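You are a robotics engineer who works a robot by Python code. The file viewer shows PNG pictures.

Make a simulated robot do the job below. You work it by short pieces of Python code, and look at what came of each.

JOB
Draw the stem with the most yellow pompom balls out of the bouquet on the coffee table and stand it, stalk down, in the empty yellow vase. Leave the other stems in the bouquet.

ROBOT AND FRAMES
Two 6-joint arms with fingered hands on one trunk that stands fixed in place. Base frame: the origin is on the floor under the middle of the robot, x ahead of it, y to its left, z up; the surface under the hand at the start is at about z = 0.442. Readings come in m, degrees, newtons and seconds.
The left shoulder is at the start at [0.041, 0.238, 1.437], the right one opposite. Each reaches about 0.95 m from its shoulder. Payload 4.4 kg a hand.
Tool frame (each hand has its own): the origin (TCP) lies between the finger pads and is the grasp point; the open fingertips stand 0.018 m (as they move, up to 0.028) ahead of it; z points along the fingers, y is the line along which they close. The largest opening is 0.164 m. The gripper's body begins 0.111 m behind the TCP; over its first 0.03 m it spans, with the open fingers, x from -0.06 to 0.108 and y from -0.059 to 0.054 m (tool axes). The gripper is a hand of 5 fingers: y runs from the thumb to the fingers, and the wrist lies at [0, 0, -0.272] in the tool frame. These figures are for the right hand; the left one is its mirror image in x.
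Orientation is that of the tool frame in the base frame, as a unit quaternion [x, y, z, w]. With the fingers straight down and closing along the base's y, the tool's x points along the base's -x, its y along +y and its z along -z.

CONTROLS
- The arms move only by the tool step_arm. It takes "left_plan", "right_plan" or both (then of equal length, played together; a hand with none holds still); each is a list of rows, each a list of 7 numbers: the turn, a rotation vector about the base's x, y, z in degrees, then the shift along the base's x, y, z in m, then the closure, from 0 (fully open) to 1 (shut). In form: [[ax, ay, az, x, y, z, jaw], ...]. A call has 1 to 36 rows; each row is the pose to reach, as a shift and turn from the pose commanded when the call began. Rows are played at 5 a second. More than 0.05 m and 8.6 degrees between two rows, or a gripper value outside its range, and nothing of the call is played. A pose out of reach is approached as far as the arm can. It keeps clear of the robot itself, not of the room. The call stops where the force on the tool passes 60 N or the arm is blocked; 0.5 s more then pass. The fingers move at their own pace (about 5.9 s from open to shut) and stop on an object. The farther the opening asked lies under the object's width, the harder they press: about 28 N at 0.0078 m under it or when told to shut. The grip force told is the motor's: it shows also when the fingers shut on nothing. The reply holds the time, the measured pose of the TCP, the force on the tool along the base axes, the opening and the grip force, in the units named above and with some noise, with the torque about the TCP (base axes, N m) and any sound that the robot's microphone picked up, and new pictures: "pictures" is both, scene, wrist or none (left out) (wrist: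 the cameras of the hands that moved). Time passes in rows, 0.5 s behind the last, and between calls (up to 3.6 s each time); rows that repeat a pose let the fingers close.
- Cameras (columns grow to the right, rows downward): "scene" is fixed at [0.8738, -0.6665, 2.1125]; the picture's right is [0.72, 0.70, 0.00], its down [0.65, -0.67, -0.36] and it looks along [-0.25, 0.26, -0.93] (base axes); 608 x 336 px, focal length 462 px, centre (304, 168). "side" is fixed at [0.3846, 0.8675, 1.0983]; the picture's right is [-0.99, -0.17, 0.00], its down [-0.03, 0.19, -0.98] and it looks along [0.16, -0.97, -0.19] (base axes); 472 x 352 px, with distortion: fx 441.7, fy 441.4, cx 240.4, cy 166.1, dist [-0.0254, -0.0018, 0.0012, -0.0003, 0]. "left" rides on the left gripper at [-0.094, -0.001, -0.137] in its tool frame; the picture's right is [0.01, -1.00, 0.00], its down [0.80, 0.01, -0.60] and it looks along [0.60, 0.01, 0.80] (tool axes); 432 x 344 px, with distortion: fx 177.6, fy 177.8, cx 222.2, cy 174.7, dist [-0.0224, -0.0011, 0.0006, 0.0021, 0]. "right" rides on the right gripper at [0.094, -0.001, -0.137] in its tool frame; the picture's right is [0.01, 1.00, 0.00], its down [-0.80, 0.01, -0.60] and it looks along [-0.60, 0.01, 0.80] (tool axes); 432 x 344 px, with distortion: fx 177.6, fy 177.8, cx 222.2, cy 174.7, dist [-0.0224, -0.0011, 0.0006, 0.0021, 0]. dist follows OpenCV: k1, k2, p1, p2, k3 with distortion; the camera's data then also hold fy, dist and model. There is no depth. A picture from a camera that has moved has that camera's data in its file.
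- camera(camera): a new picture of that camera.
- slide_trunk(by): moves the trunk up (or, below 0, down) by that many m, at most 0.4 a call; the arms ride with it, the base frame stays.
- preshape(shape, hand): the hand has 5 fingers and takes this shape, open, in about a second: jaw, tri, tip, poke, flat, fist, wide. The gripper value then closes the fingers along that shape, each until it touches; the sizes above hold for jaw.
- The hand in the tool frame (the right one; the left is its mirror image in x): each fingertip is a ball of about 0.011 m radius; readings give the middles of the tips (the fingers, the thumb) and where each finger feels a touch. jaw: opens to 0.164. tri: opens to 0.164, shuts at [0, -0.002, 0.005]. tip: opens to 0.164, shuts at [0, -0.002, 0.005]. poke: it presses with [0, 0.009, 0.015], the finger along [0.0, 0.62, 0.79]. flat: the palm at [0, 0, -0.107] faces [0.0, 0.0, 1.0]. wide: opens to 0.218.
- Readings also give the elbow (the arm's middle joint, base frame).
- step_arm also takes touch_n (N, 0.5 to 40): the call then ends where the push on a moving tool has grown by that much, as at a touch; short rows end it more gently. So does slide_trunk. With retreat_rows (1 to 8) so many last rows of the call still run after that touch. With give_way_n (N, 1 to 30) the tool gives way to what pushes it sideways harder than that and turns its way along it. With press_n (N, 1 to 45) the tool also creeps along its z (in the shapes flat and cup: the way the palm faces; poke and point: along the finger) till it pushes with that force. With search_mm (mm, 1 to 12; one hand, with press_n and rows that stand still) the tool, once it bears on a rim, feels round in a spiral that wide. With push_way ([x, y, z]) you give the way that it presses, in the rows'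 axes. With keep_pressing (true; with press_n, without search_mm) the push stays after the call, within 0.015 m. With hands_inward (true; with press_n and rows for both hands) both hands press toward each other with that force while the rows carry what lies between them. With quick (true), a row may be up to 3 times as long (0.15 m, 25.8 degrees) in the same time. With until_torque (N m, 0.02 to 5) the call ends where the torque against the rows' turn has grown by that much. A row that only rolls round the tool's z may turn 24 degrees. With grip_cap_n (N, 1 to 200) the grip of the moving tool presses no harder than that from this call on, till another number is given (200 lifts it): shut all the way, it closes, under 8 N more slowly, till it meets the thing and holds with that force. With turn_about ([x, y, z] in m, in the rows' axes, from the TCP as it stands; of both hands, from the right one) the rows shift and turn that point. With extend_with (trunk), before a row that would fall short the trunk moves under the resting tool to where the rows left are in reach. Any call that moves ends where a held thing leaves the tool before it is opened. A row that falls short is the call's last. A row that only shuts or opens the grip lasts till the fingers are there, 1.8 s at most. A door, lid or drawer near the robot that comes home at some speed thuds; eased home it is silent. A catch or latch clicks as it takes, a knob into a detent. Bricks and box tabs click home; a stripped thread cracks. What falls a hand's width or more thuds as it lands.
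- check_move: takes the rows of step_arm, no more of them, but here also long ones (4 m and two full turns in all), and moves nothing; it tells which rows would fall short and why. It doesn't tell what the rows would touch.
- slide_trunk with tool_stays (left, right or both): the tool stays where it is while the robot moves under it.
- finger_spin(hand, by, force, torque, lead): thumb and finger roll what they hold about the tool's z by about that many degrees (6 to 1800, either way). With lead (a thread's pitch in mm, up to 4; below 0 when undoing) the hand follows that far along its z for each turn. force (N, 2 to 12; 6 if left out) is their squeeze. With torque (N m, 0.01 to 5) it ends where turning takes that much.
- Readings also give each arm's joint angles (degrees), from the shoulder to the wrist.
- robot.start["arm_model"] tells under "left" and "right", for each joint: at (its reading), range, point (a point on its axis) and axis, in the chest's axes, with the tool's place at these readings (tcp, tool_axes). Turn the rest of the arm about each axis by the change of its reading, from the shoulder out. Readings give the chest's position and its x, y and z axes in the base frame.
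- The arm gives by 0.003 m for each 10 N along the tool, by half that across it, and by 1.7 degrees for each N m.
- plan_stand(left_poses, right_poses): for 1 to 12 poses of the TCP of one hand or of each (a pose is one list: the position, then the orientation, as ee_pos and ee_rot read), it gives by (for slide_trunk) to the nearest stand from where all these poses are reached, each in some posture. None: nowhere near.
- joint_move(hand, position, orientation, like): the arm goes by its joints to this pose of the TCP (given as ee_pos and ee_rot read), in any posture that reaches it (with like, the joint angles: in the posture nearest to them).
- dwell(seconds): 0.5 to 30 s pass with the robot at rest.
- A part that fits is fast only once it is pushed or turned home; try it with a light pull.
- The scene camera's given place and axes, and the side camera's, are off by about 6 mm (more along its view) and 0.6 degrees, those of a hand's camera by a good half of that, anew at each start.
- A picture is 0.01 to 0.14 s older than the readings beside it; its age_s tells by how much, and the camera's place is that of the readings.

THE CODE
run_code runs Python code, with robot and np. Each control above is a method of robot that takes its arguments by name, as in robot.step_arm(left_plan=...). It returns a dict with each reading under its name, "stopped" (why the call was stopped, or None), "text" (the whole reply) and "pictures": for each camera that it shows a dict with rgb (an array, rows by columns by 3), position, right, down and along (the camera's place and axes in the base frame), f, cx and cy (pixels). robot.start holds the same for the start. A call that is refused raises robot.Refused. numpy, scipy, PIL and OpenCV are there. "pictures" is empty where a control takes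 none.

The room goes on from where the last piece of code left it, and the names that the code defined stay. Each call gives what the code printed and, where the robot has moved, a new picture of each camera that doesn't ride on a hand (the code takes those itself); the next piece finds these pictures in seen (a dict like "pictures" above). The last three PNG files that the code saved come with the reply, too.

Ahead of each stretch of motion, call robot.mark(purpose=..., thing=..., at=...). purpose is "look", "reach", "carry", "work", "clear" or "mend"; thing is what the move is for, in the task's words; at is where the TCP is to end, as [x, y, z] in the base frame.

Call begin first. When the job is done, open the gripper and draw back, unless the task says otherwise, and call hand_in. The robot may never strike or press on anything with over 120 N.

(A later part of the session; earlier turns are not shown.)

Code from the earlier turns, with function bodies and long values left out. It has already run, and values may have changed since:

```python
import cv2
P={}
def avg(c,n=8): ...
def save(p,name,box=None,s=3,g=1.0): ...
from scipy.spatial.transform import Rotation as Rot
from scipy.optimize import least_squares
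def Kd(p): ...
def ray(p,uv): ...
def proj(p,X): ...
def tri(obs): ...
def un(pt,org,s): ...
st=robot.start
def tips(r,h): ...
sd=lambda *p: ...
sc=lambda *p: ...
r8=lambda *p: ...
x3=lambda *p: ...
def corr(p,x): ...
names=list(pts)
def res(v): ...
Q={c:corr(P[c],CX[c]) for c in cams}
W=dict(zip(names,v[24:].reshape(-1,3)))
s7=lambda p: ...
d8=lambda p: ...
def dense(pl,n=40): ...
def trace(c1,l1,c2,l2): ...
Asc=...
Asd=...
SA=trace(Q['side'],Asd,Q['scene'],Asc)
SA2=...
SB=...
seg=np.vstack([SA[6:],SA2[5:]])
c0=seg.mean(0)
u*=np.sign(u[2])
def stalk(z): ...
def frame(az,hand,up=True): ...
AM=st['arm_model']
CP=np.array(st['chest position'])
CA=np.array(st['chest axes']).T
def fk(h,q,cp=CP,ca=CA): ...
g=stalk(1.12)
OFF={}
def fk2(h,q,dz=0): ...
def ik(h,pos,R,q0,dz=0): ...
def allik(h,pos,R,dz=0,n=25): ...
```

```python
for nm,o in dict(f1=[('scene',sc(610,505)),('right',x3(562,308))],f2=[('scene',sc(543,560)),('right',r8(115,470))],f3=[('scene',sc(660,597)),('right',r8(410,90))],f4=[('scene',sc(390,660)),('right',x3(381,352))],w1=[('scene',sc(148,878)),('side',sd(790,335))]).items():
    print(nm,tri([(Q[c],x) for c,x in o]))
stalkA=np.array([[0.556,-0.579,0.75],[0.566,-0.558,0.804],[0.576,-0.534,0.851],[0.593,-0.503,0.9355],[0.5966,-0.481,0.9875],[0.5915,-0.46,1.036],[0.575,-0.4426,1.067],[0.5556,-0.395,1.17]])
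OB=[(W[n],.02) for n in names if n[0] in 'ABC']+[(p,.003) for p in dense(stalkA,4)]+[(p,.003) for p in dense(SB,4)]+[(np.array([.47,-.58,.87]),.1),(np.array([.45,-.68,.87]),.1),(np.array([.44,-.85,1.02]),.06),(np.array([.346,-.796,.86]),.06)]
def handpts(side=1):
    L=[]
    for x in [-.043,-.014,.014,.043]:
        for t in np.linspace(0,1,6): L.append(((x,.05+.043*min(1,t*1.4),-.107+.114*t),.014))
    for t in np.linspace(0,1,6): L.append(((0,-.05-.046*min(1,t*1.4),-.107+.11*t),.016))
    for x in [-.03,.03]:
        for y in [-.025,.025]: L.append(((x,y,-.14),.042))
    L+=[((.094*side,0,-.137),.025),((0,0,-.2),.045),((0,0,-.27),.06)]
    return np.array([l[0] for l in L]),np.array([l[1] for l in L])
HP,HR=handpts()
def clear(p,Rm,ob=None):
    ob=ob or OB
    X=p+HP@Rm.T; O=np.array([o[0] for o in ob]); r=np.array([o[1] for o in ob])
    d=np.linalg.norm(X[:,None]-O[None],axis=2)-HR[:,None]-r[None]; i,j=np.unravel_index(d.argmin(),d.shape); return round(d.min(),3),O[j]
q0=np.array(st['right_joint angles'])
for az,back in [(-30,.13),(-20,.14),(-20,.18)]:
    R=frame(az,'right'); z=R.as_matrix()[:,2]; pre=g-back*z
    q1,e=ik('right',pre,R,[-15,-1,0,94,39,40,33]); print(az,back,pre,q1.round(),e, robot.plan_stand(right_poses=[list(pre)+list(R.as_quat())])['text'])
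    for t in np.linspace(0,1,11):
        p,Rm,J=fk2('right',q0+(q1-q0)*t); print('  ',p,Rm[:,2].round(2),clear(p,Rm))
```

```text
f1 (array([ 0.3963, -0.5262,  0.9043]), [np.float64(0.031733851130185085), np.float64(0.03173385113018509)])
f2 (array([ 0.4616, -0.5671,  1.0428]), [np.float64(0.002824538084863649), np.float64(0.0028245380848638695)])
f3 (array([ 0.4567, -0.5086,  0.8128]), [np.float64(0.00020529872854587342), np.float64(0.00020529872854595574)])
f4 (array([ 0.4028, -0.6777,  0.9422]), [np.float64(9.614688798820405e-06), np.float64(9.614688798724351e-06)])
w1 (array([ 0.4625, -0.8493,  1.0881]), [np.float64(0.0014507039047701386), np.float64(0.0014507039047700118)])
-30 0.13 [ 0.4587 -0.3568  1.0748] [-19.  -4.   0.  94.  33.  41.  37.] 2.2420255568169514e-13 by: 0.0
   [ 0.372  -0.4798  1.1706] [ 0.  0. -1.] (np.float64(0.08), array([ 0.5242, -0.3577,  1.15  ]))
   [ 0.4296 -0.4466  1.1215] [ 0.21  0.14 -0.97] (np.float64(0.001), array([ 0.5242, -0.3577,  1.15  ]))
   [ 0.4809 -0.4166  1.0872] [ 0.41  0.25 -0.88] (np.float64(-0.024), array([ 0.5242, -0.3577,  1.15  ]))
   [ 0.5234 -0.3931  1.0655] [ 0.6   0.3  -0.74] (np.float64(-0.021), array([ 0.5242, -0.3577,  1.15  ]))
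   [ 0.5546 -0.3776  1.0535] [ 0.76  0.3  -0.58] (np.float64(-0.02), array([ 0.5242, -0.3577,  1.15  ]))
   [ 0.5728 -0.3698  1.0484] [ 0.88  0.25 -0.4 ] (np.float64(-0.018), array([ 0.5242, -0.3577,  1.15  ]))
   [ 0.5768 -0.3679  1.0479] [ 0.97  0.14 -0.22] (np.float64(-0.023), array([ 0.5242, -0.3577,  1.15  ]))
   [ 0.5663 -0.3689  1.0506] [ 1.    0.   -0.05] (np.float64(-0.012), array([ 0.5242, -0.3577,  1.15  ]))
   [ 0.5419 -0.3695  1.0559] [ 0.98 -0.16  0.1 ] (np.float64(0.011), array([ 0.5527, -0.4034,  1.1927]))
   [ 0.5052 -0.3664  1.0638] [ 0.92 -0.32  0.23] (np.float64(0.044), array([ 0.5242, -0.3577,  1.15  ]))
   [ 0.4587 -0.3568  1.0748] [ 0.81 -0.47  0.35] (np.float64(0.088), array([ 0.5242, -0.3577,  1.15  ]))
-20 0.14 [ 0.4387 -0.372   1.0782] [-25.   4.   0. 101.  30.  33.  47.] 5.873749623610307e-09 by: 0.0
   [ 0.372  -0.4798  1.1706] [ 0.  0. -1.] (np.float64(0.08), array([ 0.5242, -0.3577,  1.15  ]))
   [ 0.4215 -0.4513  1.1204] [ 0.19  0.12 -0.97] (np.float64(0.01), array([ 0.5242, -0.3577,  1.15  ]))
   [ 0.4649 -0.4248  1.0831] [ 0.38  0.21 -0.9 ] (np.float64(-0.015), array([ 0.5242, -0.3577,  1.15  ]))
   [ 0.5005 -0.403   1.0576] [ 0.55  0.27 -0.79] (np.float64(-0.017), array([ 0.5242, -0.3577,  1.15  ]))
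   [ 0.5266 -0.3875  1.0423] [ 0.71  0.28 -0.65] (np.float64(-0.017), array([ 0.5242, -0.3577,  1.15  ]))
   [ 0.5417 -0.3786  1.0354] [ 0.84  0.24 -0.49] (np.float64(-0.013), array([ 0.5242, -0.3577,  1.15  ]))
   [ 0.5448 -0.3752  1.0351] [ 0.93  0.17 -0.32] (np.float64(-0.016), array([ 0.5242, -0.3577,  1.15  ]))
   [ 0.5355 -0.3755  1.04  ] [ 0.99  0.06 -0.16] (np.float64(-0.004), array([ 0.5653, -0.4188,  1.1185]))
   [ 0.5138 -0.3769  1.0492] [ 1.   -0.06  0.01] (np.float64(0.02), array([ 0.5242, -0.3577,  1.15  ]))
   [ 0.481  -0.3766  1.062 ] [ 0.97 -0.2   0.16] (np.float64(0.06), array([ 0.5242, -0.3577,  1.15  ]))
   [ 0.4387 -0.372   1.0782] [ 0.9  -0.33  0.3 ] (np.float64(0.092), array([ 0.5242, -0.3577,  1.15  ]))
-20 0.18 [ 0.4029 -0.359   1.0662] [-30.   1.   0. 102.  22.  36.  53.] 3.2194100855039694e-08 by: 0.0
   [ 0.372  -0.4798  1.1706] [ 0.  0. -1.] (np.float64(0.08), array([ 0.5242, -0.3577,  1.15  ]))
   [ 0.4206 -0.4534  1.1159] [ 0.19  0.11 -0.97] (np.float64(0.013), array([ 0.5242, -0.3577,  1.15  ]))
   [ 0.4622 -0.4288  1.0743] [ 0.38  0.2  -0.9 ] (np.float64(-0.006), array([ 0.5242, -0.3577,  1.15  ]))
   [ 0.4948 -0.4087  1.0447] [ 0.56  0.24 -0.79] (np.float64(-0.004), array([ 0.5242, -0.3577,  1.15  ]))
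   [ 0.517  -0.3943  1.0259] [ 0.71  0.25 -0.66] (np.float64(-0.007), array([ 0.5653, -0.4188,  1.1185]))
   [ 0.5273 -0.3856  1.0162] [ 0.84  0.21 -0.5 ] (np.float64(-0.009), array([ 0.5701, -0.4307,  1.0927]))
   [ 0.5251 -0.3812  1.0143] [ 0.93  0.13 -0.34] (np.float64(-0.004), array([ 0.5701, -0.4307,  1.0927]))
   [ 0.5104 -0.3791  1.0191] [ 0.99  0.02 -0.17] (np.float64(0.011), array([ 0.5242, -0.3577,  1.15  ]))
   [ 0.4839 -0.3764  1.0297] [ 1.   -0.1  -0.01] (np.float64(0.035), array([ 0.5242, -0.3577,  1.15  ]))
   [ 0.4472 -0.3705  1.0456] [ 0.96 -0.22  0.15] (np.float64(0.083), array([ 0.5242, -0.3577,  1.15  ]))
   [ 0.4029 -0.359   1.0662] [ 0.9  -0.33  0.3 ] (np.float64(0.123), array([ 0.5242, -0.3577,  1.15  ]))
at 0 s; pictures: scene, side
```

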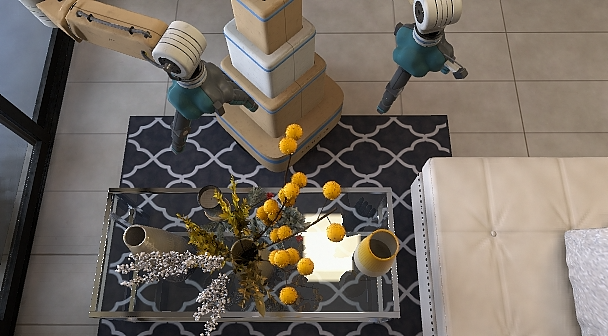

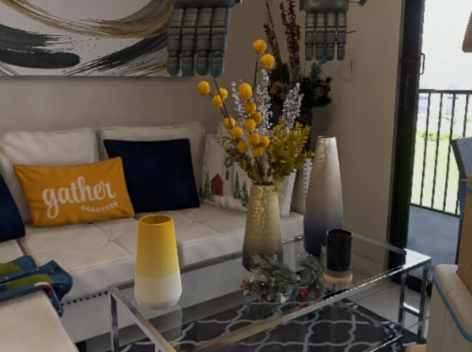

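```python
from scipy.optimize import minimize
OB+=[(np.array([.43,-.57,.94]),.045),(np.array([.46,-.53,.93]),.04)]
Rg=frame(-25,'right'); zg=Rg.as_matrix()[:,2]; g=stalk(1.115); pre=g-.11*zg
q1,e=ik('right',pre,Rg,[-15,-1,0,94,39,40,33]); print(pre,q1)
idx=[0,1,3,4,5,6]
def bez(x,t):
    a=q0+(q1-q0)/3; b=q0+2*(q1-q0)/3; a=a.copy();b=b.copy(); a[idx]+=x[:6]*30; b[idx]+=x[6:]*30
    return (1-t)**3*q0+3*t*(1-t)**2*a+3*t*t*(1-t)*b+t**3*q1
def cost(x):
    qs=[bez(x,t) for t in np.linspace(0,1,13)]; F=[fk2('right',q) for q in qs]; c=0
    for i in range(12):
        c+=np.sum((F[i+1][0]-F[i][0])**2)*30+Rot.from_matrix(F[i+1][1]@F[i][1].T).magnitude()**2+0.5*np.sum(np.radians(qs[i+1]-qs[i])**2)
    O=np.array([o[0] for o in OB]); r=np.array([o[1] for o in OB])
    for p,Rm,J in F[1:-1]:
        d=(np.linalg.norm((p+HP@Rm.T)[:,None]-O[None],axis=2)-HR[:,None]-r[None]).min()
        c+=2000*max(0,.06-d)**2
    return c
s=minimize(cost,np.zeros(12),method='BFGS',options=dict(maxiter=40)); xb=s.x
for t in np.linspace(0,1,11):
    q=bez(xb,t);p,Rm,J=fk2('right',q); print(q.round(),p,Rm[:,2].round(2),J[3].round(2),clear(p,Rm)[0])
def rows_from(poses,p0,R0,jaw):
    jaw=np.broadcast_to(jaw,(len(poses),))
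    return [list(np.degrees((R*R0.inv()).as_rotvec()))+list(np.array(p)-p0)+[float(j)] for (p,R),j in zip(poses,jaw)]
def steps(poses,p0,R0):
    ps=[(p0,R0)]+list(poses)
    return max(np.linalg.norm(a[0]-b[0]) for a,b in zip(ps[:-1],ps[1:])),max(np.degrees((a[1]*b[1].inv()).magnitude()) for a,b in zip(ps[:-1],ps[1:]))
def ease(n,a=.15):
    t=(np.arange(n)+.5)/n; v=np.minimum(1,np.minimum(t,1-t)/a); return np.cumsum(v)/v.sum()
pR,RR=np.array(st['right_ee_pos']),Rot.from_quat(st['right_ee_rot'])
T=ease(32); poses=[(lambda f:(f[0],Rot.from_matrix(f[1])))(fk2('right',bez(xb,t))) for t in T]
print(steps(poses,pR,RR)); rowsR=rows_from(poses,pR,RR,T*0.0); print(np.array(rowsR)[-8:])
rowsL=[[0,0,0,-.15*t,.36*t,0,0] for t in T]
print(robot.check_move(right_plan=rowsR,left_plan=rowsL)['text'])
```

```text
[ 0.4708 -0.376   1.0793] [-18.6736   2.3011   0.      96.0363  36.4869  35.8926  38.7618]
[  6.  84.   0. 109.  87. -98. -69.] [ 0.372  -0.4798  1.1706] [ 0.  0. -1.] [ 0.06 -0.57  1.4 ] 0.08
[ -5.  93.   0. 109.  94. -79. -54.] [ 0.3745 -0.4882  1.1536] [ 0.08  0.06 -0.99] [ 0.03 -0.57  1.45] 0.063
[-14.  95.   0. 109.  96. -63. -41.] [ 0.3843 -0.486   1.1193] [ 0.19  0.12 -0.97] [ 0.02 -0.57  1.46] 0.061
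[-22.  92.   0. 110.  93. -48. -28.] [ 0.3922 -0.4781  1.078 ] [ 0.34  0.18 -0.92] [-0.   -0.57  1.44] 0.066
[-27.  84.   0. 111.  87. -35. -16.] [ 0.398  -0.4655  1.0422] [ 0.5   0.22 -0.83] [-0.04 -0.57  1.4 ] 0.065
[-31.  72.   0. 112.  79. -22.  -5.] [ 0.4048 -0.451   1.0215] [ 0.69  0.23 -0.69] [-0.08 -0.55  1.34] 0.062
[-33.  58.   0. 112.  69. -10.   5.] [ 0.4137 -0.4387  1.0188] [ 0.85  0.18 -0.49] [-0.12 -0.51  1.28] 0.063
[-33.  43.   0. 111.  58.   1.  14.] [ 0.4235 -0.4299  1.0304] [ 0.96  0.07 -0.26] [-0.15 -0.45  1.21] 0.075
[-31.  28.   0. 108.  49.  12.  23.] [ 0.4338 -0.4207  1.0481] [ 1.   -0.09 -0.02] [-0.15 -0.38  1.15] 0.094
[-26.  14.   0. 103.  41.  24.  31.] [ 0.4479 -0.4042  1.0652] [ 0.95 -0.25  0.18] [-0.12 -0.3   1.11] 0.097
[-19.   2.   0.  96.  36.  36.  39.] [ 0.4708 -0.376   1.0793] [ 0.86 -0.4   0.32] [-0.07 -0.23  1.09] 0.078
(np.float64(0.01591272468467841), np.float64(7.795700251106256))
[[ 104.3182  -49.365  -105.6296    0.0655    0.0631   -0.1169    0.    ]
 [ 111.8776  -51.3947 -106.7213    0.0706    0.0691   -0.1106    0.    ]
 [ 119.5549  -52.9748 -107.3634    0.0767    0.0766   -0.1047    0.    ]
 [ 126.8495  -53.9657 -107.5625    0.0836    0.0852   -0.0996    0.    ]
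 [ 132.5777  -54.3661 -107.4529    0.0898    0.0928   -0.0958    0.    ]
 [-133.5904   53.2049  104.8032    0.0947    0.0988   -0.0933    0.    ]
 [-133.3971   52.1422  102.6139    0.0978    0.1025   -0.0918    0.    ]
 [-133.3316   51.7817  101.8916    0.0988    0.1038   -0.0913    0.    ]]
left hand would fall short: row 5, 6, 7, 8, 9, 10, 11, 12, 13, 14, 15, 16, 17, 18, 19, 20, 21, 22, 23, 24, 25, 26, 27, 28, 29, 30, 31, 32 (row 5: joint 5 at its end (1 is at the shoulder); short by 0.004 m and 0.0 degrees; no clear posture reaches the last pose from here; it does with the tool turned by [-10.0, -11.0, 0.0] degrees about the base axes; with extend_with the robot looks for a place from which the rows are in reach)
right hand would fall short: row 22, 23, 24, 25, 26, 27, 28, 29, 30, 31, 32 (row 22: the arm can't take that pose from this posture; short by 0.006 m and 6.0 degrees; another posture of the arm reaches the last pose; with extend_with the robot looks for a place from which the rows are in reach)
left fingertips at the last pose, as now bent (base frame): [[0.512, 0.398, 1.115], [0.483, 0.398, 1.115], [0.455, 0.397, 1.116], [0.426, 0.397, 1.116], [0.473, 0.208, 1.117]]
right fingertips at the last pose, as now bent (base frame): [[0.426, -0.441, 1.143], [0.43, -0.453, 1.117], [0.435, -0.464, 1.091], [0.439, -0.476, 1.065], [0.523, -0.301, 1.049]]
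at 0 s; pictures: scene, side
```

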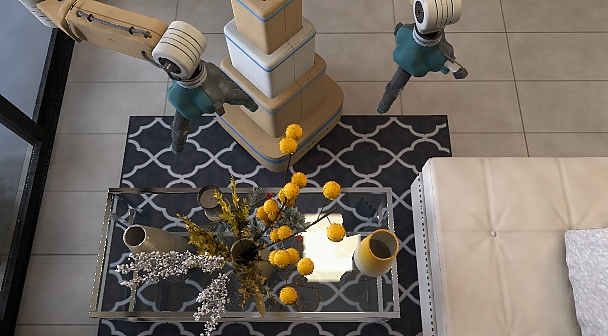

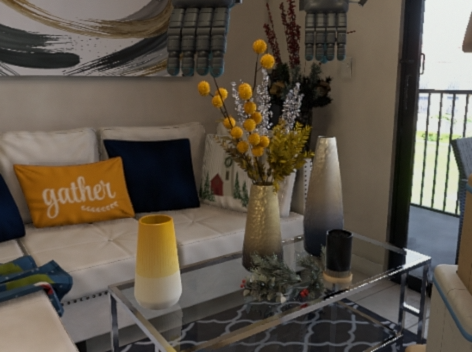

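```python
qL0=np.array(st['left_joint angles']); pL,RL=np.array(st['left_ee_pos']),Rot.from_quat(st['left_ee_rot'])
tm=0.5; qm=bez(xb,tm)
print('joint part')
for t in np.linspace(0,1,9):
    q=qm+(q1-qm)*t;p,Rm,J=fk2('right',q); print(q.round(),p,clear(p,Rm))
T=ease(18)
poses=[(lambda f:(f[0],Rot.from_matrix(f[1])))(fk2('right',bez(xb,t*tm))) for t in T]
print(steps(poses,pR,RR)); rowsR=rows_from(poses,pR,RR,0)
for rv,d in [([0,-20,0],[0,.36,0]),([0,-20,20],[0.02,.36,0.0]),([0,-25,25],[0.0,.36,-0.02])]:
    rowsL=[list(np.array(rv)*t)+list(np.array(d)*t)+[0] for t in T]
    q=qL0
    for r_ in rowsL[2::5]:
        q,e=ik('left',pL+r_[3:6],Rot.from_rotvec(np.radians(r_[:3]))*RL,q); print(q.round(),round(e,4),fk2('left',q)[2][3])
    print(robot.check_move(right_plan=rowsR,left_plan=rowsL)['text'])
```

```text
joint part
[-31.  72.   0. 112.  79. -22.  -5.] [ 0.4048 -0.451   1.0215] (np.float64(0.062), array([ 0.5242, -0.3577,  1.15  ]))
[-30.  63.   0. 110.  73. -15.   0.] [ 0.4323 -0.4539  1.0273] (np.float64(0.053), array([ 0.5242, -0.3577,  1.15  ]))
[-28.  55.   0. 108.  68.  -8.   6.] [ 0.4528 -0.4559  1.0342] (np.float64(0.055), array([ 0.5653, -0.4188,  1.1185]))
[-27.  46.   0. 106.  63.  -0.  11.] [ 0.4668 -0.4554  1.0413] (np.float64(0.062), array([ 0.5527, -0.4034,  1.1927]))
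[-25.  37.   0. 104.  58.   7.  17.] [ 0.4749 -0.4509  1.048 ] (np.float64(0.069), array([ 0.5527, -0.4034,  1.1927]))
[-23.  28.   0. 102.  52.  14.  22.] [ 0.4783 -0.4413  1.0544] (np.float64(0.079), array([ 0.5527, -0.4034,  1.1927]))
[-22.  20.   0. 100.  47.  21.  28.] [ 0.4781 -0.4258  1.0611] (np.float64(0.084), array([ 0.5927, -0.4118,  1.062 ]))
[-20.  11.   0.  98.  42.  29.  33.] [ 0.4753 -0.404   1.069 ] (np.float64(0.084), array([ 0.5927, -0.4118,  1.062 ]))
[-19.   2.   0.  96.  36.  36.  39.] [ 0.4708 -0.376   1.0793] (np.float64(0.078), array([ 0.5242, -0.3577,  1.15  ]))
(np.float64(0.014110092219133829), np.float64(6.399522891292473))
[  67.  -11.    0.   49.    3. -111.  119.] 0.0 [0.3302 0.1285 1.2996]
[  53.   -4.    0.   73.   -0. -115.  108.] 0.0136 [0.3111 0.191  1.2272]
[  43.    9.    0.   89.    8. -115.  103.] 0.0108 [0.2895 0.281  1.1876]
[  38.   21.    0.   95.   19. -112.  103.] 0.0 [0.2684 0.3605 1.1829]
left hand would fall short: row 5, 6, 7, 8, 9, 10, 11, 12, 13, 14, 15, 16, 17, 18 (row 5: joint 5 at its end (1 is at the shoulder); short by 0.023 m and 1.0 degrees; another posture of the arm reaches the last pose; with extend_with the robot looks for a place from which the rows are in reach)
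left fingertips at the last pose, as now bent (base frame): [[0.661, 0.398, 1.13], [0.634, 0.398, 1.12], [0.607, 0.397, 1.11], [0.58, 0.397, 1.101], [0.624, 0.208, 1.118]]
right fingertips at the last pose, as now bent (base frame): [[0.468, -0.407, 1.085], [0.474, -0.436, 1.081], [0.479, -0.463, 1.077], [0.484, -0.491, 1.073], [0.341, -0.456, 0.947]]
[  68.  -11.    0.   48.    3. -110.  121.] 0.0 [0.3316 0.1287 1.3027]
[  55.   -4.    0.   71.   -0. -115.  117.] 0.0074 [0.3164 0.191  1.2347]
[  46.    8.    0.   85.    5. -115.  118.] 0.0034 [0.3005 0.2724 1.1999]
[  41.   18.    0.   90.   13. -111.  121.] 0.0 [0.2838 0.3415 1.1924]
left hand would fall short: row 5, 6, 7, 8, 9, 10, 11, 12, 13, 14, 15, 16, 17 (row 5: joint 5 at its end (1 is at the shoulder); short by 0.012 m and 1.0 degrees; another posture of the arm reaches the last pose; with extend_with the robot looks for a place from which the rows are in reach)
left fingertips at the last pose, as now bent (base frame): [[0.647, 0.407, 1.124], [0.622, 0.397, 1.114], [0.597, 0.387, 1.105], [0.572, 0.376, 1.096], [0.676, 0.214, 1.123]]
right fingertips at the last pose, as now bent (base frame): [[0.468, -0.407, 1.085], [0.474, -0.436, 1.081], [0.479, -0.463, 1.077], [0.484, -0.491, 1.073], [0.341, -0.456, 0.947]]
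[  67.  -12.    0.   50.    2. -110.  121.] 0.0 [0.3281 0.1279 1.2957]
[  51.   -6.    0.   77.   -4. -115.  118.] 0.0056 [0.3    0.1847 1.2148]
[  41.    5.    0.   93.    0. -114.  120.] 0.0 [0.2743 0.2631 1.1716]
[  34.   16.    0.   99.    8. -109.  125.] 0.0 [0.249  0.3347 1.1571]
left hand would fall short: row 5, 6, 7, 8, 9, 10, 11, 12, 13 (row 5: joint 5 at its end (1 is at the shoulder); short by 0.012 m and 1.0 degrees; another posture of the arm reaches the last pose; with extend_with the robot looks for a place from which the rows are in reach)
left fingertips at the last pose, as now bent (base frame): [[0.618, 0.407, 1.104], [0.595, 0.395, 1.092], [0.572, 0.383, 1.081], [0.548, 0.37, 1.069], [0.664, 0.218, 1.107]]
right fingertips at the last pose, as now bent (base frame): [[0.468, -0.407, 1.085], [0.474, -0.436, 1.081], [0.479, -0.463, 1.077], [0.484, -0.491, 1.073], [0.341, -0.456, 0.947]]
at 0 s; pictures: scene, side
```

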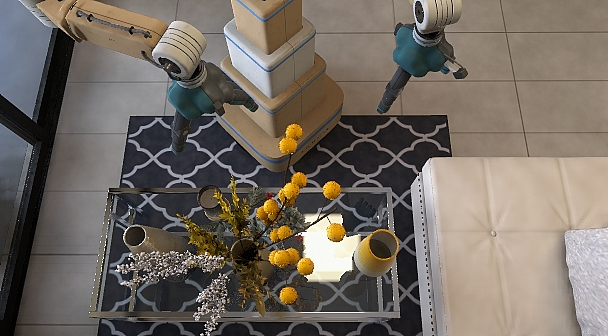

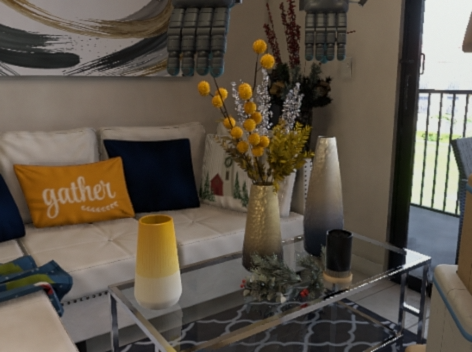

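```python
def ymask(p):
    h=cv2.cvtColor(p['rgb'],cv2.COLOR_RGB2HSV); m=((h[...,0]>17)&(h[...,0]<36)&(h[...,1]>130)).astype(np.uint8)
    return cv2.dilate(m,np.ones((3,3),np.uint8))
G=np.stack(np.meshgrid(np.arange(.3,.54,.006),np.arange(-.75,-.38,.006),np.arange(.75,1.1,.006),indexing='ij'),-1).reshape(-1,3)
ok=np.ones(len(G),bool)
for c in ['scene','side','right']:
    m=ymask(P[c]); uv=proj(Q[c],G).round().astype(int); ok&=m[uv[:,1].clip(0,m.shape[0]-1),uv[:,0].clip(0,m.shape[1]-1)]>0
FV=G[ok]; print(len(FV),FV.min(0),FV.max(0)); 
for z0 in np.arange(.8,1.0,.03):
    f=FV[(FV[:,2]>z0)&(FV[:,2]<=z0+.03)&(FV[:,0]<.51)]
    if len(f): print(round(z0,2),f[f[:,1].argmax()],f[f[:,0].argmin()])
FVs=np.unique((FV/.025).round(),axis=0)*.025
OB=[(W[n],.02) for n in names if n[0] in 'ABC']+[(p,.003) for p in dense(stalkA,4)]+[(p,.003) for p in dense(SB,4)]+[(np.array([.46,-.85,1.04]),.06),(np.array([.346,-.796,.86]),.06)]+[(p,.012) for p in FVs]
print([clear(*fk2('right',bez(xb,t))[:2])[0] for t in np.linspace(0,tm,6)],[clear(*fk2('right',qm+(q1-qm)*t)[:2])[0] for t in np.linspace(0,1,9)])
qL1=np.array([45,16,0,80,12,-106,122.])
posesL=[(lambda f:(f[0],Rot.from_matrix(f[1])))(fk2('left',qL0+(qL1-qL0)*t)) for t in T]
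print(posesL[-1][0],steps(posesL,pL,RL)); rowsL=rows_from(posesL,pL,RL,0)
print(robot.check_move(right_plan=rowsR,left_plan=rowsL)['text'])
```

```text
10820 [ 0.39 -0.75  0.75] [ 0.54  -0.384  1.098]
0.8 [ 0.456 -0.504  0.822] [ 0.42  -0.576  0.828]
0.83 [ 0.468 -0.504  0.834] [ 0.39  -0.558  0.852]
0.86 [ 0.426 -0.504  0.882] [ 0.39  -0.558  0.864]
0.89 [ 0.414 -0.504  0.918] [ 0.408 -0.564  0.894]
0.92 [ 0.42  -0.498  0.93 ] [ 0.402 -0.678  0.942]
0.95 [ 0.504 -0.486  0.96 ] [ 0.408 -0.672  0.954]
[np.float64(0.08), np.float64(0.063), np.float64(0.05), np.float64(0.029), np.float64(0.015), np.float64(0.01)] [np.float64(0.01), np.float64(-0.005), np.float64(-0.021), np.float64(-0.012), np.float64(-0.008), np.float64(0.003), np.float64(0.015), np.float64(0.026), np.float64(0.049)]
[0.6692 0.2893 1.1038] (np.float64(0.024088668665514266), np.float64(2.2657208297305966))
every row is in reach
left fingertips at the last pose, as now bent (base frame): [[0.675, 0.389, 1.102], [0.65, 0.378, 1.093], [0.626, 0.367, 1.085], [0.6, 0.356, 1.076], [0.71, 0.198, 1.108]]
right fingertips at the last pose, as now bent (base frame): [[0.468, -0.407, 1.085], [0.474, -0.436, 1.081], [0.479, -0.463, 1.077], [0.484, -0.491, 1.073], [0.341, -0.456, 0.947]]
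at 0 s; pictures: scene, side
```

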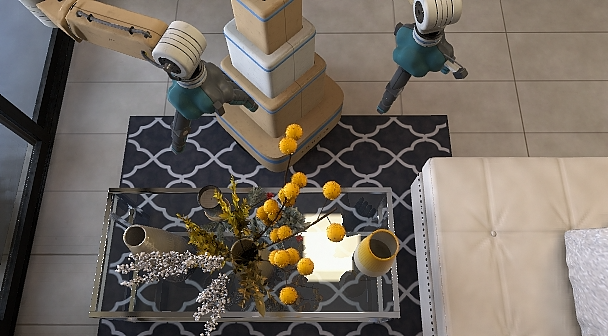

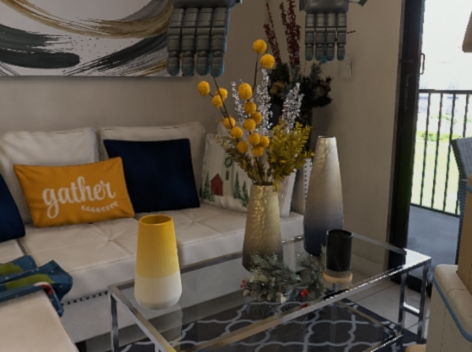

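```python
robot.mark(purpose='reach',thing='stem with the most yellow pompom balls',at=[float(x) for x in g])
r=robot.preshape(shape='tri',hand='right'); print(r['text'])
p=robot.camera(camera='right')['pictures']['right']; save(p,'a.png',None,2)
f=FV[(FV[:,2]>.9)]; print(np.unique((f/.03).round(),axis=0)*.03)
```

```text
time: 0.9
left_ee_pos: [0.6186, -0.0529, 1.1221]
left_ee_rot: [-0.011, 1.0, 0.006, 0.001]
left_contact_force: [-0.5, -0.3, 0.2]
left_wrist_torque: [0.0, 0.01, 0.0]
left_grip_width: 0.1641
left_finger_force: 0.1
left_shape: jaw
left_fingertips: [[-0.0429, 0.0934, 0.0065], [-0.0142, 0.0932, 0.0081], [0.0139, 0.0926, 0.0065], [0.0429, 0.0928, 0.0071], [-0.0003, -0.0967, 0.0033]]
left_joint angles: [76.3, -12.6, 0.0, 33.3, 7.1, -103.8, 122.0]
left_elbow: [0.3433, 0.0821, 1.3438]
right_ee_pos: [0.3713, -0.4815, 1.17]
right_ee_rot: [0.0, 1.0, -0.001, 0.0]
right_contact_force: [-0.5, -0.1, 0.6]
right_wrist_torque: [0.03, 0.01, 0.01]
right_grip_width: 0.1638
right_finger_force: 0.0
right_shape: tri
right_fingertips: [[0.0429, 0.0935, 0.0067], [0.014, 0.0928, 0.0058], [-0.014, 0.0932, 0.0073], [-0.043, 0.093, 0.0067], [-0.0001, -0.0958, 0.0044]]
right_joint angles: [5.5, 84.3, 0.0, 109.5, 87.3, -96.8, -68.8]
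right_elbow: [0.0673, -0.5899, 1.3941]
the left upper arm leant on something, up to 41 N
trunk travel left (down, up): [-0.675, 0.067]
chest position: [-0.0099, 0.0236, 1.4238]
chest axes: [[1.0, 0.0001, 0.0055], [0.0, 0.9999, -0.0173], [-0.0055, 0.0173, 0.9998]]
[[ 0.39 -0.69  0.93]
 [ 0.39 -0.66  0.96]
 [ 0.42 -0.69  0.9 ]
 [ 0.42 -0.69  0.93]
 [ 0.42 -0.69  0.96]
 [ 0.42 -0.66  0.9 ]
 [ 0.42 -0.66  0.93]
 [ 0.42 -0.66  0.96]
 [ 0.42 -0.57  0.9 ]
 [ 0.42 -0.57  0.93]
 [ 0.42 -0.57  0.96]
 [ 0.42 -0.54  0.9 ]
 [ 0.42 -0.54  0.93]
 [ 0.42 -0.51  0.9 ]
 [ 0.42 -0.51  0.93]
 [ 0.42 -0.51  0.96]
 [ 0.45 -0.69  0.9 ]
 [ 0.45 -0.69  0.93]
 [ 0.45 -0.69  0.96]
 [ 0.45 -0.66  0.9 ]
 [ 0.45 -0.66  0.93]
 [ 0.45 -0.66  0.96]
 [ 0.45 -0.6   0.9 ]
 [ 0.45 -0.6   0.93]
 [ 0.45 -0.6   0.96]
 [ 0.45 -0.57  0.9 ]
 [ 0.45 -0.57  0.93]
 [ 0.45 -0.57  0.96]
 [ 0.45 -0.54  0.9 ]
 [ 0.45 -0.54  0.93]
 [ 0.45 -0.54  0.96]
 [ 0.45 -0.51  0.9 ]
 [ 0.45 -0.51  0.93]
 [ 0.45 -0.51  0.96]
 [ 0.45 -0.51  0.99]
 [ 0.48 -0.69  0.9 ]
 [ 0.48 -0.69  0.93]
 [ 0.48 -0.69  0.96]
 [ 0.48 -0.66  0.9 ]
 [ 0.48 -0.66  0.93]
 [ 0.48 -0.66  0.96]
 [ 0.48 -0.63  0.9 ]
 [ 0.48 -0.63  0.93]
 [ 0.48 -0.6   0.9 ]
 [ 0.48 -0.6   0.93]
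 [ 0.48 -0.6   0.96]
 [ 0.48 -0.57  0.9 ]
 [ 0.48 -0.57  0.93]
 [ 0.48 -0.57  0.96]
 [ 0.48 -0.57  1.08]
 [ 0.48 -0.57  1.11]
 [ 0.48 -0.54  0.9 ]
 [ 0.48 -0.54  0.93]
 [ 0.48 -0.54  0.96]
 [ 0.48 -0.54  0.99]
 [ 0.48 -0.51  0.9 ]
 [ 0.48 -0.51  0.93]
 [ 0.48 -0.39  1.05]
 [ 0.51 -0.72  0.9 ]
 [ 0.51 -0.69  0.9 ]
 [ 0.51 -0.69  0.93]
 [ 0.51 -0.69  0.96]
 [ 0.51 -0.66  0.9 ]
 [ 0.51 -0.66  0.93]
 [ 0.51 -0.66  0.96]
 [ 0.51 -0.63  0.9 ]
 [ 0.51 -0.63  0.93]
 [ 0.51 -0.63  0.96]
 [ 0.51 -0.6   0.9 ]
 [ 0.51 -0.6   0.93]
 [ 0.51 -0.6   0.96]
 [ 0.51 -0.6   1.02]
 [ 0.51 -0.6   1.05]
 [ 0.51 -0.6   1.08]
 [ 0.51 -0.57  0.9 ]
 [ 0.51 -0.57  0.93]
 [ 0.51 -0.57  0.96]
 [ 0.51 -0.57  1.02]
 [ 0.51 -0.57  1.05]
 [ 0.51 -0.57  1.08]
 [ 0.51 -0.57  1.11]
 [ 0.51 -0.54  0.9 ]
 [ 0.51 -0.54  0.93]
 [ 0.51 -0.54  0.96]
 [ 0.51 -0.54  0.99]
 [ 0.51 -0.54  1.08]
 [ 0.51 -0.54  1.11]
 [ 0.51 -0.51  0.9 ]
 [ 0.51 -0.51  0.93]
 [ 0.51 -0.51  0.96]
 [ 0.51 -0.51  1.05]
 [ 0.51 -0.48  0.93]
 [ 0.51 -0.48  0.96]
 [ 0.51 -0.48  0.99]
 [ 0.51 -0.39  1.05]
 [ 0.51 -0.39  1.08]
 [ 0.54 -0.69  0.9 ]
 [ 0.54 -0.69  0.93]
 [ 0.54 -0.66  0.9 ]
 [ 0.54 -0.63  0.9 ]
 [ 0.54 -0.63  0.93]
 [ 0.54 -0.6   0.9 ]
 [ 0.54 -0.6   0.93]
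 [ 0.54 -0.6   0.96]
 [ 0.54 -0.6   1.05]
 [ 0.54 -0.6   1.08]
 [ 0.54 -0.57  0.9 ]
 [ 0.54 -0.57  0.93]
 [ 0.54 -0.57  1.02]
 [ 0.54 -0.57  1.05]
 [ 0.54 -0.54  0.9 ]
 [ 0.54 -0.54  0.93]
 [ 0.54 -0.54  0.96]
 [ 0.54 -0.54  1.05]
 [ 0.54 -0.54  1.08]
 [ 0.54 -0.51  0.9 ]
 [ 0.54 -0.51  0.93]
 [ 0.54 -0.51  0.96]
 [ 0.54 -0.51  1.05]
 [ 0.54 -0.48  0.9 ]
 [ 0.54 -0.48  0.93]
 [ 0.54 -0.48  1.05]
 [ 0.54 -0.39  0.93]]
at 1 s; pictures: scene, side, a.png
```

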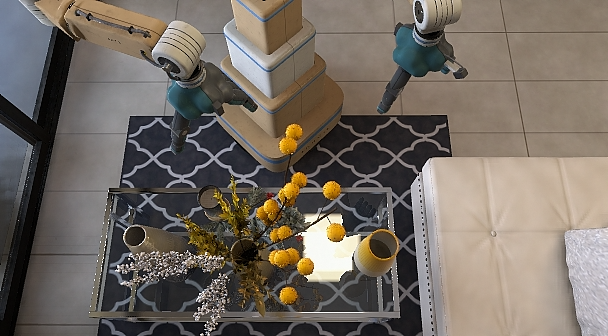

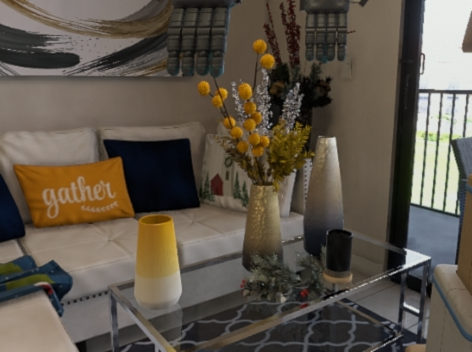

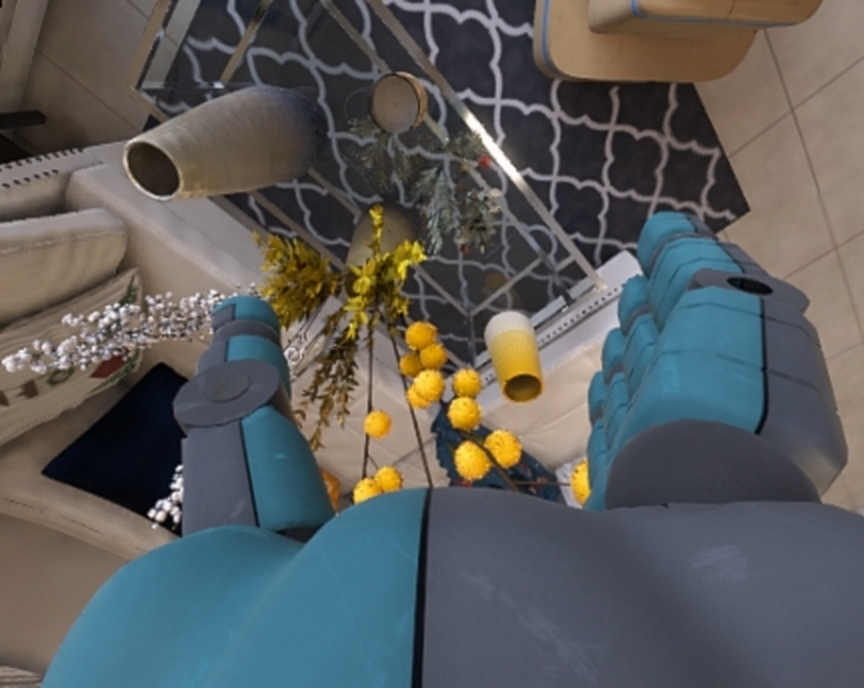

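```python
from scipy.spatial.transform import Slerp
cur=r
OB=[(W[n],.02) for n in names if n[0] in 'ABC']+[(p,.003) for p in dense(stalkA,4)]+[(p,.003) for p in dense(SB,4)]+[(np.array([.46,-.85,1.04]),.06),(np.array([.346,-.796,.86]),.06)]+[(p,.012) for p in FVs if p[2]<.98 and p[0]<.49 and p[1]<-.48]
foot=np.array([.53,-.67,.455]); yv=W['yv']
def sim(way,q,n=5):
    for (p0,R0),(p1,R1) in zip(way[:-1],way[1:]):
        sl=Slerp([0,1],Rot.concatenate([R0,R1]))
        for t in np.linspace(0,1,3*n+1)[1:]:
            q,e=ik('right',p0+(p1-p0)*t,sl(t),q)
            if round(t*3*n)%3==0: print('  ',q.round(),round(e,3),(p0+(p1-p0)*t).round(2))
        print()
rz=lambda a:Rot.from_euler('z',a,degrees=True); rx=lambda a:Rot.from_euler('x',a,degrees=True)
Rg=frame(-20,'right'); zg=Rg.as_matrix()[:,2]; pre=g-.10*zg; F=g-foot
Ro=rz(8)*rx(12); Ri=rz(15)*rx(10); Rf=rz(30)
way=[(pre,Rg),(g,Rg),(g+[.03,.11,.34],Rg),(yv+[0,0,.03]+Ro.apply(F),Ro*Rg),(yv+[0,-.02,-.15]+Ri.apply(F),Ri*Rg),(yv+[.02,-.045,-.245]+Rf.apply(F),Rf*Rg)]
q1,e=ik('right',pre,Rg,q1); print(q1); sim(way,q1)
```

```text
[-19.6614   7.5754   0.      98.4196  37.7528  31.2094  41.419 ]
   [-17.   9.   0.  97.  42.  30.  39.] 0.0 [ 0.49 -0.39  1.09]
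   [-15.  11.   0.  96.  45.  30.  36.] 0.0 [ 0.51 -0.4   1.1 ]
   [-12.  12.   0.  95.  49.  29.  34.] 0.0 [ 0.53 -0.41  1.1 ]
   [-9. 13.  0. 93. 52. 29. 31.] 0.0 [ 0.55 -0.41  1.11]
   [-7. 15.  0. 92. 55. 28. 30.] 0.0 [ 0.57 -0.42  1.12]

   [ -7.  14.   0. 104.  78.  23.   3.] 0.0 [ 0.57 -0.4   1.18]
   [ -4.  14.   0. 114. 107.  24. -29.] 0.0 [ 0.58 -0.38  1.25]
   [  1.  13.   0. 122. 129.  30. -54.] 0.0 [ 0.58 -0.35  1.32]
   [  9.  12.   0. 128. 142.  40. -70.] 0.0 [ 0.59 -0.33  1.39]
   [ 19.  12.   0. 131. 148.  51. -81.] 0.0 [ 0.6  -0.31  1.46]

   [ 24.   7.   0. 122. 145.  47. -79.] 0.0 [ 0.65 -0.28  1.45]
   [ 30.   5.   0. 112. 142.  44. -74.] 0.0 [ 0.7  -0.26  1.44]
   [ 36.   3.   0. 100. 137.  41. -67.] 0.0 [ 0.75 -0.23  1.44]
   [ 43.   3.   0.  88. 132.  37. -57.] 0.0 [ 0.8  -0.21  1.43]
   [ 50.   3.   0.  73. 125.  34. -44.] 0.0 [ 0.85 -0.18  1.43]

   [ 47.   2.   0.  73. 121.  30. -40.] 0.0 [ 0.85 -0.18  1.39]
   [ 43.   1.   0.  72. 115.  26. -34.] 0.0 [ 0.84 -0.18  1.36]
   [ 40.   1.   0.  71. 106.  23. -26.] 0.0 [ 0.84 -0.18  1.32]
   [ 38.   1.   0.  68.  94.  20. -13.] 0.0 [ 0.84 -0.18  1.28]
   [36.  0.  0. 64. 77. 18.  4.] 0.0 [ 0.83 -0.18  1.25]

   [33. -0.  0. 64. 59. 16. 20.] 0.0 [ 0.82 -0.16  1.22]
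   [30. -1.  0. 64. 38. 16. 40.] 0.0 [ 0.8  -0.15  1.19]
   [28. -2.  0. 62. 19. 19. 56.] 0.0 [ 0.79 -0.13  1.17]
   [26. -2.  0. 60.  5. 22. 68.] 0.0 [ 0.77 -0.12  1.14]
   [25. -2.  0. 56. -4. 27. 75.] 0.0 [ 0.76 -0.1   1.12]
at 1 s; pictures: none, as the robot has not moved
```

```python
q0=np.array(cur['right_joint angles']); pR,RR=np.array(st['right_ee_pos']),Rot.from_quat(st['right_ee_rot'])
q0=np.array(st['right_joint angles'])
def handpts2(j):
    L=[]
    for x in [-.043,-.014,.014,.043]:
        for yt in ([.093,.093-.082*j] ):
            for t in np.linspace(0,1,5): L.append(((x,.05+(yt-.05)*min(1,t*1.4),-.107+.122*t),.014))
    for t in np.linspace(0,1,5): L.append(((0,-.05+(-.046+.082*j)*min(1,t*1.4),-.107+.12*t),.016))
    for x in [-.03,.03]:
        for y in [-.025,.025]: L.append(((x,y,-.14),.042))
    L+=[((.094,0,-.137),.025),((0,0,-.2),.045),((0,0,-.27),.06)]
    return np.array([l[0] for l in L]),np.array([l[1] for l in L])
O=np.array([o[0] for o in OB]); Or=np.array([o[1] for o in OB])
HJ={j:handpts2(j/10) for j in range(11)}
def clr(p,Rm,j):
    H,r_=HJ[int(j*10)]; return (np.linalg.norm((p+H@Rm.T)[:,None]-O[None],axis=2)-r_[:,None]-Or[None]).min()
qm0=qm.copy()
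def mk(x):
    m=qm0.copy(); m[idx]+=30*x[:6]; c=(q0+m)/2; c[idx]+=30*x[6:]
    return m,(lambda t:(1-t)**2*q0+2*t*(1-t)*c+t*t*m)
def cost(x,show=False):
    m,b=mk(x); qs=[b(t) for t in np.linspace(0,1,7)]+[m+(q1-m)*t for t in np.linspace(0,1,7)[1:]]; js=list(np.linspace(0,.5,7))+[.5]*6
    F_=[fk2('right',q) for q in qs]; c=.05*max(0,m[5]+22)**2
    for i in range(12): c+=np.sum((F_[i+1][0]-F_[i][0])**2)*30+Rot.from_matrix(F_[i+1][1]@F_[i][1].T).magnitude()**2+0.5*np.sum(np.radians(qs[i+1]-qs[i])**2)
    for (p,Rm,J),j,q in zip(F_,js,qs):
        d=clr(p,Rm,j); c+=3000*max(0,.05-d)**2
        if show: print(q.round(),p,J[3].round(2),round(d,3))
    return c
s=minimize(cost,np.zeros(12),method='BFGS',options=dict(maxiter=50)); cost(s.x,True); qm,b1=mk(s.x)
T=ease(18)
poses=[(lambda f:(f[0],Rot.from_matrix(f[1])))(fk2('right',b1(t))) for t in T]
print(steps(poses,pR,RR)); rowsR=rows_from(poses,pR,RR,np.minimum(.55,np.arange(1,19)*.035))
def qL(t):
    q=qL0+(qL1-qL0)*t; q[1]=qL0[1]+(qL1[1]-qL0[1])*(1-(1-t)**1.6); return q
posesL=[(lambda f:(f[0],Rot.from_matrix(f[1])))(fk2('left',qL(t))) for t in T]
print(posesL[-1][0],steps(posesL,pL,RL)); rowsL=rows_from(posesL,pL,RL,0)
print(robot.check_move(right_plan=rowsR,left_plan=rowsL)['text'])
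```

```text
[  6.  84.   0. 109.  87. -98. -69.] [ 0.372  -0.4798  1.1706] [ 0.06 -0.57  1.4 ] 0.079
[ -2.  85.   0. 110.  88. -85. -58.] [ 0.3756 -0.4737  1.1335] [ 0.04 -0.57  1.4 ] 0.061
[ -9.  85.   0. 110.  88. -72. -48.] [ 0.3815 -0.4651  1.0966] [ 0.02 -0.57  1.4 ] 0.05
[-15.  82.   0. 111.  86. -60. -39.] [ 0.3882 -0.4555  1.0622] [-0.   -0.57  1.39] 0.054
[-21.  78.   0. 111.  83. -47. -29.] [ 0.3943 -0.4461  1.033 ] [-0.03 -0.56  1.36] 0.056
[-27.  71.   0. 112.  78. -35. -19.] [ 0.3983 -0.4384  1.0115] [-0.06 -0.55  1.33] 0.05
[-32.  63.   0. 112.  73. -22. -10.] [ 0.3983 -0.4332  1.    ] [-0.1  -0.53  1.3 ] 0.05
[-30.  54.   0. 110.  67. -13.  -2.] [ 0.4318 -0.4359  1.0121] [-0.11 -0.5   1.25] 0.049
[-28.  45.   0. 108.  61.  -4.   7.] [ 0.4555 -0.437   1.0262] [-0.12 -0.46  1.2 ] 0.05
[-26.  35.   0. 105.  55.   5.  16.] [ 0.4702 -0.4342  1.0406] [-0.11 -0.42  1.17] 0.056
[-24.  26.   0. 103.  49.  13.  24.] [ 0.4774 -0.4258  1.055 ] [-0.11 -0.37  1.13] 0.055
[-22.  17.   0. 101.  44.  22.  33.] [ 0.4787 -0.4104  1.0695] [-0.1  -0.32  1.11] 0.055
[-20.   8.   0.  98.  38.  31.  41.] [ 0.4755 -0.3873  1.0851] [-0.08 -0.27  1.09] 0.044
(np.float64(0.01507192041859191), np.float64(6.7862706205764995))
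code15:35: RuntimeWarning: invalid value encountered in scalar power
  q=qL0+(qL1-qL0)*t; q[1]=qL0[1]+(qL1[1]-qL0[1])*(1-(1-t)**1.6); return q
numpy/linalg/_linalg.py:2431: RuntimeWarning: invalid value encountered in det
  r = _umath_linalg.det(a, signature=signature)
Traceback (most recent call last):
  File "code15", line 36, in <module>
    posesL=[(lambda f:(f[0],Rot.from_matrix(f[1])))(fk2('left',qL(t))) for t in T]
            ~~~~~~~~~~~~~~~~~~~~~~~~~~~~~~~~~~~~~~~^^^^^^^^^^^^^^^^^^^
  File "code15", line 36, in <lambda>
    posesL=[(lambda f:(f[0],Rot.from_matrix(f[1])))(fk2('left',qL(t))) for t in T]
                            ~~~~~~~~~~~~~~~^^^^^^
numpy.linalg.LinAlgError: SVD did not converge
at 1 s; pictures: none, as the robot has not moved
```

```python
T=np.clip(T,0,1)
posesL=[(lambda f:(f[0],Rot.from_matrix(f[1])))(fk2('left',qL(t))) for t in T]
print(posesL[-1][0],steps(posesL,pL,RL)); rowsL=rows_from(posesL,pL,RL,0)
ck=robot.check_move(right_plan=rowsR,left_plan=rowsL)['text']; print(ck)
if ck.startswith('every row'):
    robot.mark(purpose='reach',thing='stem with the most yellow pompom balls',at=[float(x) for x in g])
    r=robot.step_arm(right_plan=rowsR,left_plan=rowsL,pictures='wrist'); print(r['text']); save(r['pictures']['right'],'a.png',None,2)
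```

```text
[0.6692 0.2893 1.1038] (np.float64(0.03367186410082363), np.float64(2.9105758576761835))
every row is in reach
left fingertips at the last pose, as now bent (base frame): [[0.675, 0.389, 1.102], [0.65, 0.378, 1.093], [0.626, 0.367, 1.085], [0.6, 0.356, 1.076], [0.71, 0.198, 1.108]]
right fingertips at the last pose, as now bent (base frame): [[0.456, -0.387, 1.067], [0.462, -0.415, 1.063], [0.468, -0.442, 1.06], [0.475, -0.47, 1.057], [0.34, -0.441, 0.921]]
time: 5.9
left_ee_pos: [0.6719, 0.2863, 1.1016]
left_ee_rot: [-0.201, 0.967, -0.005, 0.158]
left_contact_force: [-0.3, 0.7, 0.5]
left_wrist_torque: [0.01, -0.03, -0.01]
left_grip_width: 0.1641
left_finger_force: 0.1
left_shape: jaw
left_fingertips: [[-0.0429, 0.0934, 0.0065], [-0.0142, 0.0932, 0.0081], [0.0139, 0.0926, 0.0065], [0.0429, 0.0928, 0.0071], [-0.0003, -0.0967, 0.0033]]
left_joint angles: [45.7, 15.2, 0.0, 78.3, 10.9, -105.4, 121.7]
left_elbow: [0.3081, 0.2923, 1.212]
right_ee_pos: [0.3981, -0.436, 0.9987]
right_ee_rot: [0.584, 0.695, 0.352, 0.228]
right_contact_force: [-0.3, -0.3, -0.1]
right_wrist_torque: [0.01, 0.03, 0.01]
right_grip_width: 0.0725
right_finger_force: 0.1
right_shape: tri
right_fingertips: [[0.0431, 0.0491, 0.0067], [0.0143, 0.0479, 0.0076], [-0.0142, 0.0474, 0.0072], [-0.0437, 0.0481, 0.0071], [-0.0004, -0.0513, 0.0032]]
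right_joint angles: [-31.5, 63.3, 0.0, 111.9, 71.6, -21.9, -9.5]
right_elbow: [-0.0963, -0.5506, 1.2856]
left joints allow a turn about the tool's z of: [290.0, -50.0]
right joints allow a turn about the tool's z of: [170.0, -170.0]
trunk travel left (down, up): [-0.675, 0.067]
chest position: [-0.0109, 0.0277, 1.4245]
chest axes: [[1.0, 0.0002, 0.0066], [0.0, 0.9998, -0.0196], [-0.0066, 0.0196, 0.9998]]
at 6 s; pictures: scene, side, a.png
```

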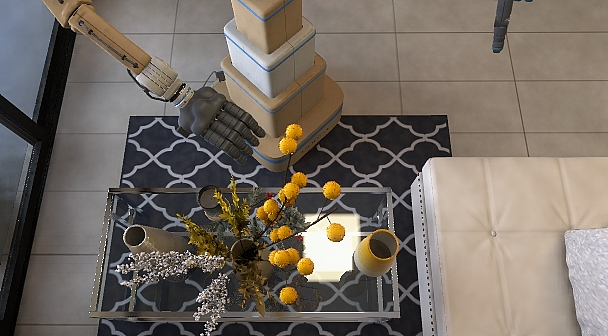

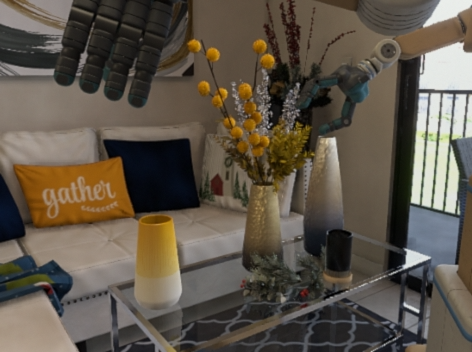

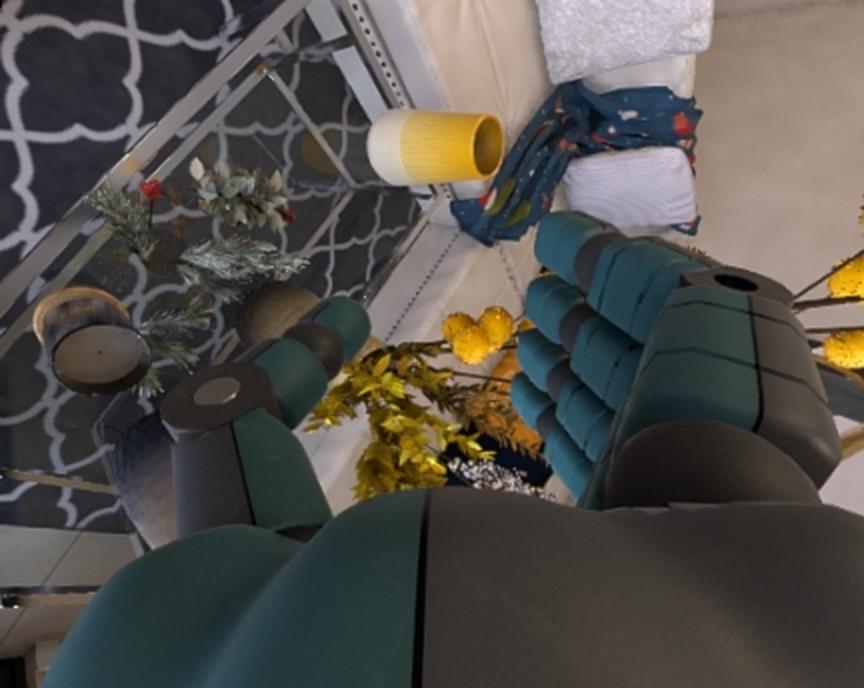

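```python
r=robot.joint_move(hand='right',position=[float(x) for x in pre],orientation=[float(x) for x in Rg.as_quat()],like=[float(x) for x in q1]); print(r['text']); cur=r
H1=avg('right',8); save(H1,'a.png',None,3,.8)
S1=avg('scene',6); D1=avg('side',6)
save(S1,'b.png',(170,80,370,260),6,.7); save(D1,'c.png',(170,0,400,200),5,.7)
```

```text
Traceback (most recent call last):
  File "code17", line 2, in <module>
    r=robot.joint_move(hand='right',position=[float(x) for x in pre],orientation=[float(x) for x in Rg.as_quat()],like=[float(x) for x in q1]); print(r['text']); cur=r
Refused: it found no way there; nothing moved
at 6 s; pictures: scene, side
```

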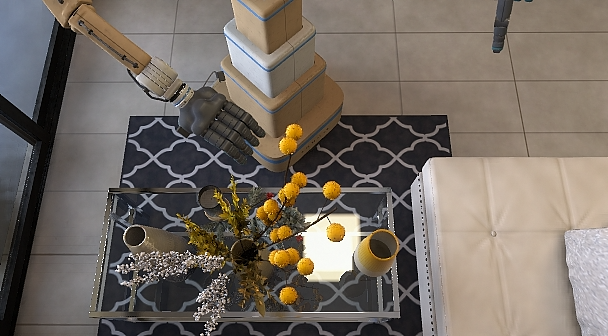

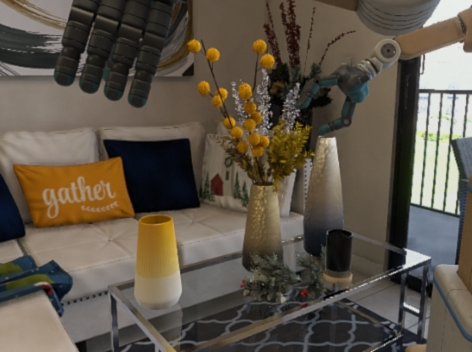

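```python
cur=r
pc,Rc=poses[-1]
qc=np.array(cur['right_joint angles']); print(qc,qm); f=fk2('right',qc); print(f[0],cur['right_ee_pos'],np.degrees((Rot.from_matrix(f[1])*Rot.from_quat(cur['right_ee_rot']).inv()).as_rotvec()), f[2][3],cur['right_elbow'])
f=fk('right',qc,np.array(cur['chest position']),np.array(cur['chest axes']).T); print(f[0],np.degrees((Rot.from_matrix(f[1])*Rot.from_quat(cur['right_ee_rot']).inv()).as_rotvec()), f[2][3])
def P_(q): f=fk2('right',q); return (f[0],Rot.from_matrix(f[1]))
for n in [14,16,20,30]:
    ps=[P_(qm+(q1-qm)*t) for t in np.linspace(0,1,n+1)[1:]]
    print(n,steps(ps,pc,Rc),robot.check_move(right_plan=rows_from(ps,pc,Rc,.55))['text'].split('\n')[0])
for t in [.5,.6,.7,.8,.9,1]:
    p_,R_=P_(qm+(q1-qm)*t); print(t,robot.plan_stand(right_poses=[list(p_)+list(R_.as_quat())])['text'])
```

```text
[-31.5  63.3   0.  111.9  71.6 -21.9  -9.5] [-31.5398  63.2138   0.     112.2444  72.6096 -21.949  -10.1778]
[ 0.3986 -0.4382  0.9986] [0.3981, -0.436, 0.9987] [ 0.1203  0.073  -0.052 ] [-0.1016 -0.5287  1.2981] [-0.0963, -0.5506, 1.2856]
[ 0.4041 -0.4537  0.9869] [ 0.9405  0.3609 -0.0188] [-0.0946 -0.5487  1.2876]
14 (np.float64(0.016336335581325932), np.float64(7.492975872301269)) right hand would fall short: row 7, 8, 9, 10, 11, 12, 13, 14 (row 7: the arm can't take that pose from this posture; short by 0.009 m and 8.0 degrees; another posture of the arm reaches the last pose; with extend_with the robot looks for a place from which the rows are in reach)
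16 (np.float64(0.014379003017763453), np.float64(6.560875453598193)) right hand would fall short: row 8, 9, 10, 11, 12, 13, 14, 15, 16 (row 8: the arm can't take that pose from this posture; short by 0.009 m and 7.0 degrees; another posture of the arm reaches the last pose; with extend_with the robot looks for a place from which the rows are in reach)
20 (np.float64(0.011597906743048348), np.float64(5.253718827422905)) right hand would fall short: row 10, 12, 13, 14, 15, 16, 17, 18, 19, 20 (row 10: the arm can't take that pose from this posture; short by 0.006 m and 5.0 degrees; another posture of the arm reaches the last pose; with extend_with the robot looks for a place from which the rows are in reach)
30 (np.float64(0.007815889203011041), np.float64(3.5068841325232847)) right hand would fall short: row 14, 15, 16, 17, 18, 19, 20, 21, 22, 23, 24, 25, 26, 27, 28, 29, 30 (row 14: the arm can't take that pose from this posture; short by 0.006 m and 4.0 degrees; another posture of the arm reaches the last pose; with extend_with the robot looks for a place from which the rows are in reach)
0.5 by: 0.0
0.6 by: 0.0
0.7 by: 0.0
0.8 by: 0.0
0.9 by: 0.0
1 by: 0.0
at 6 s; pictures: scene, side
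```

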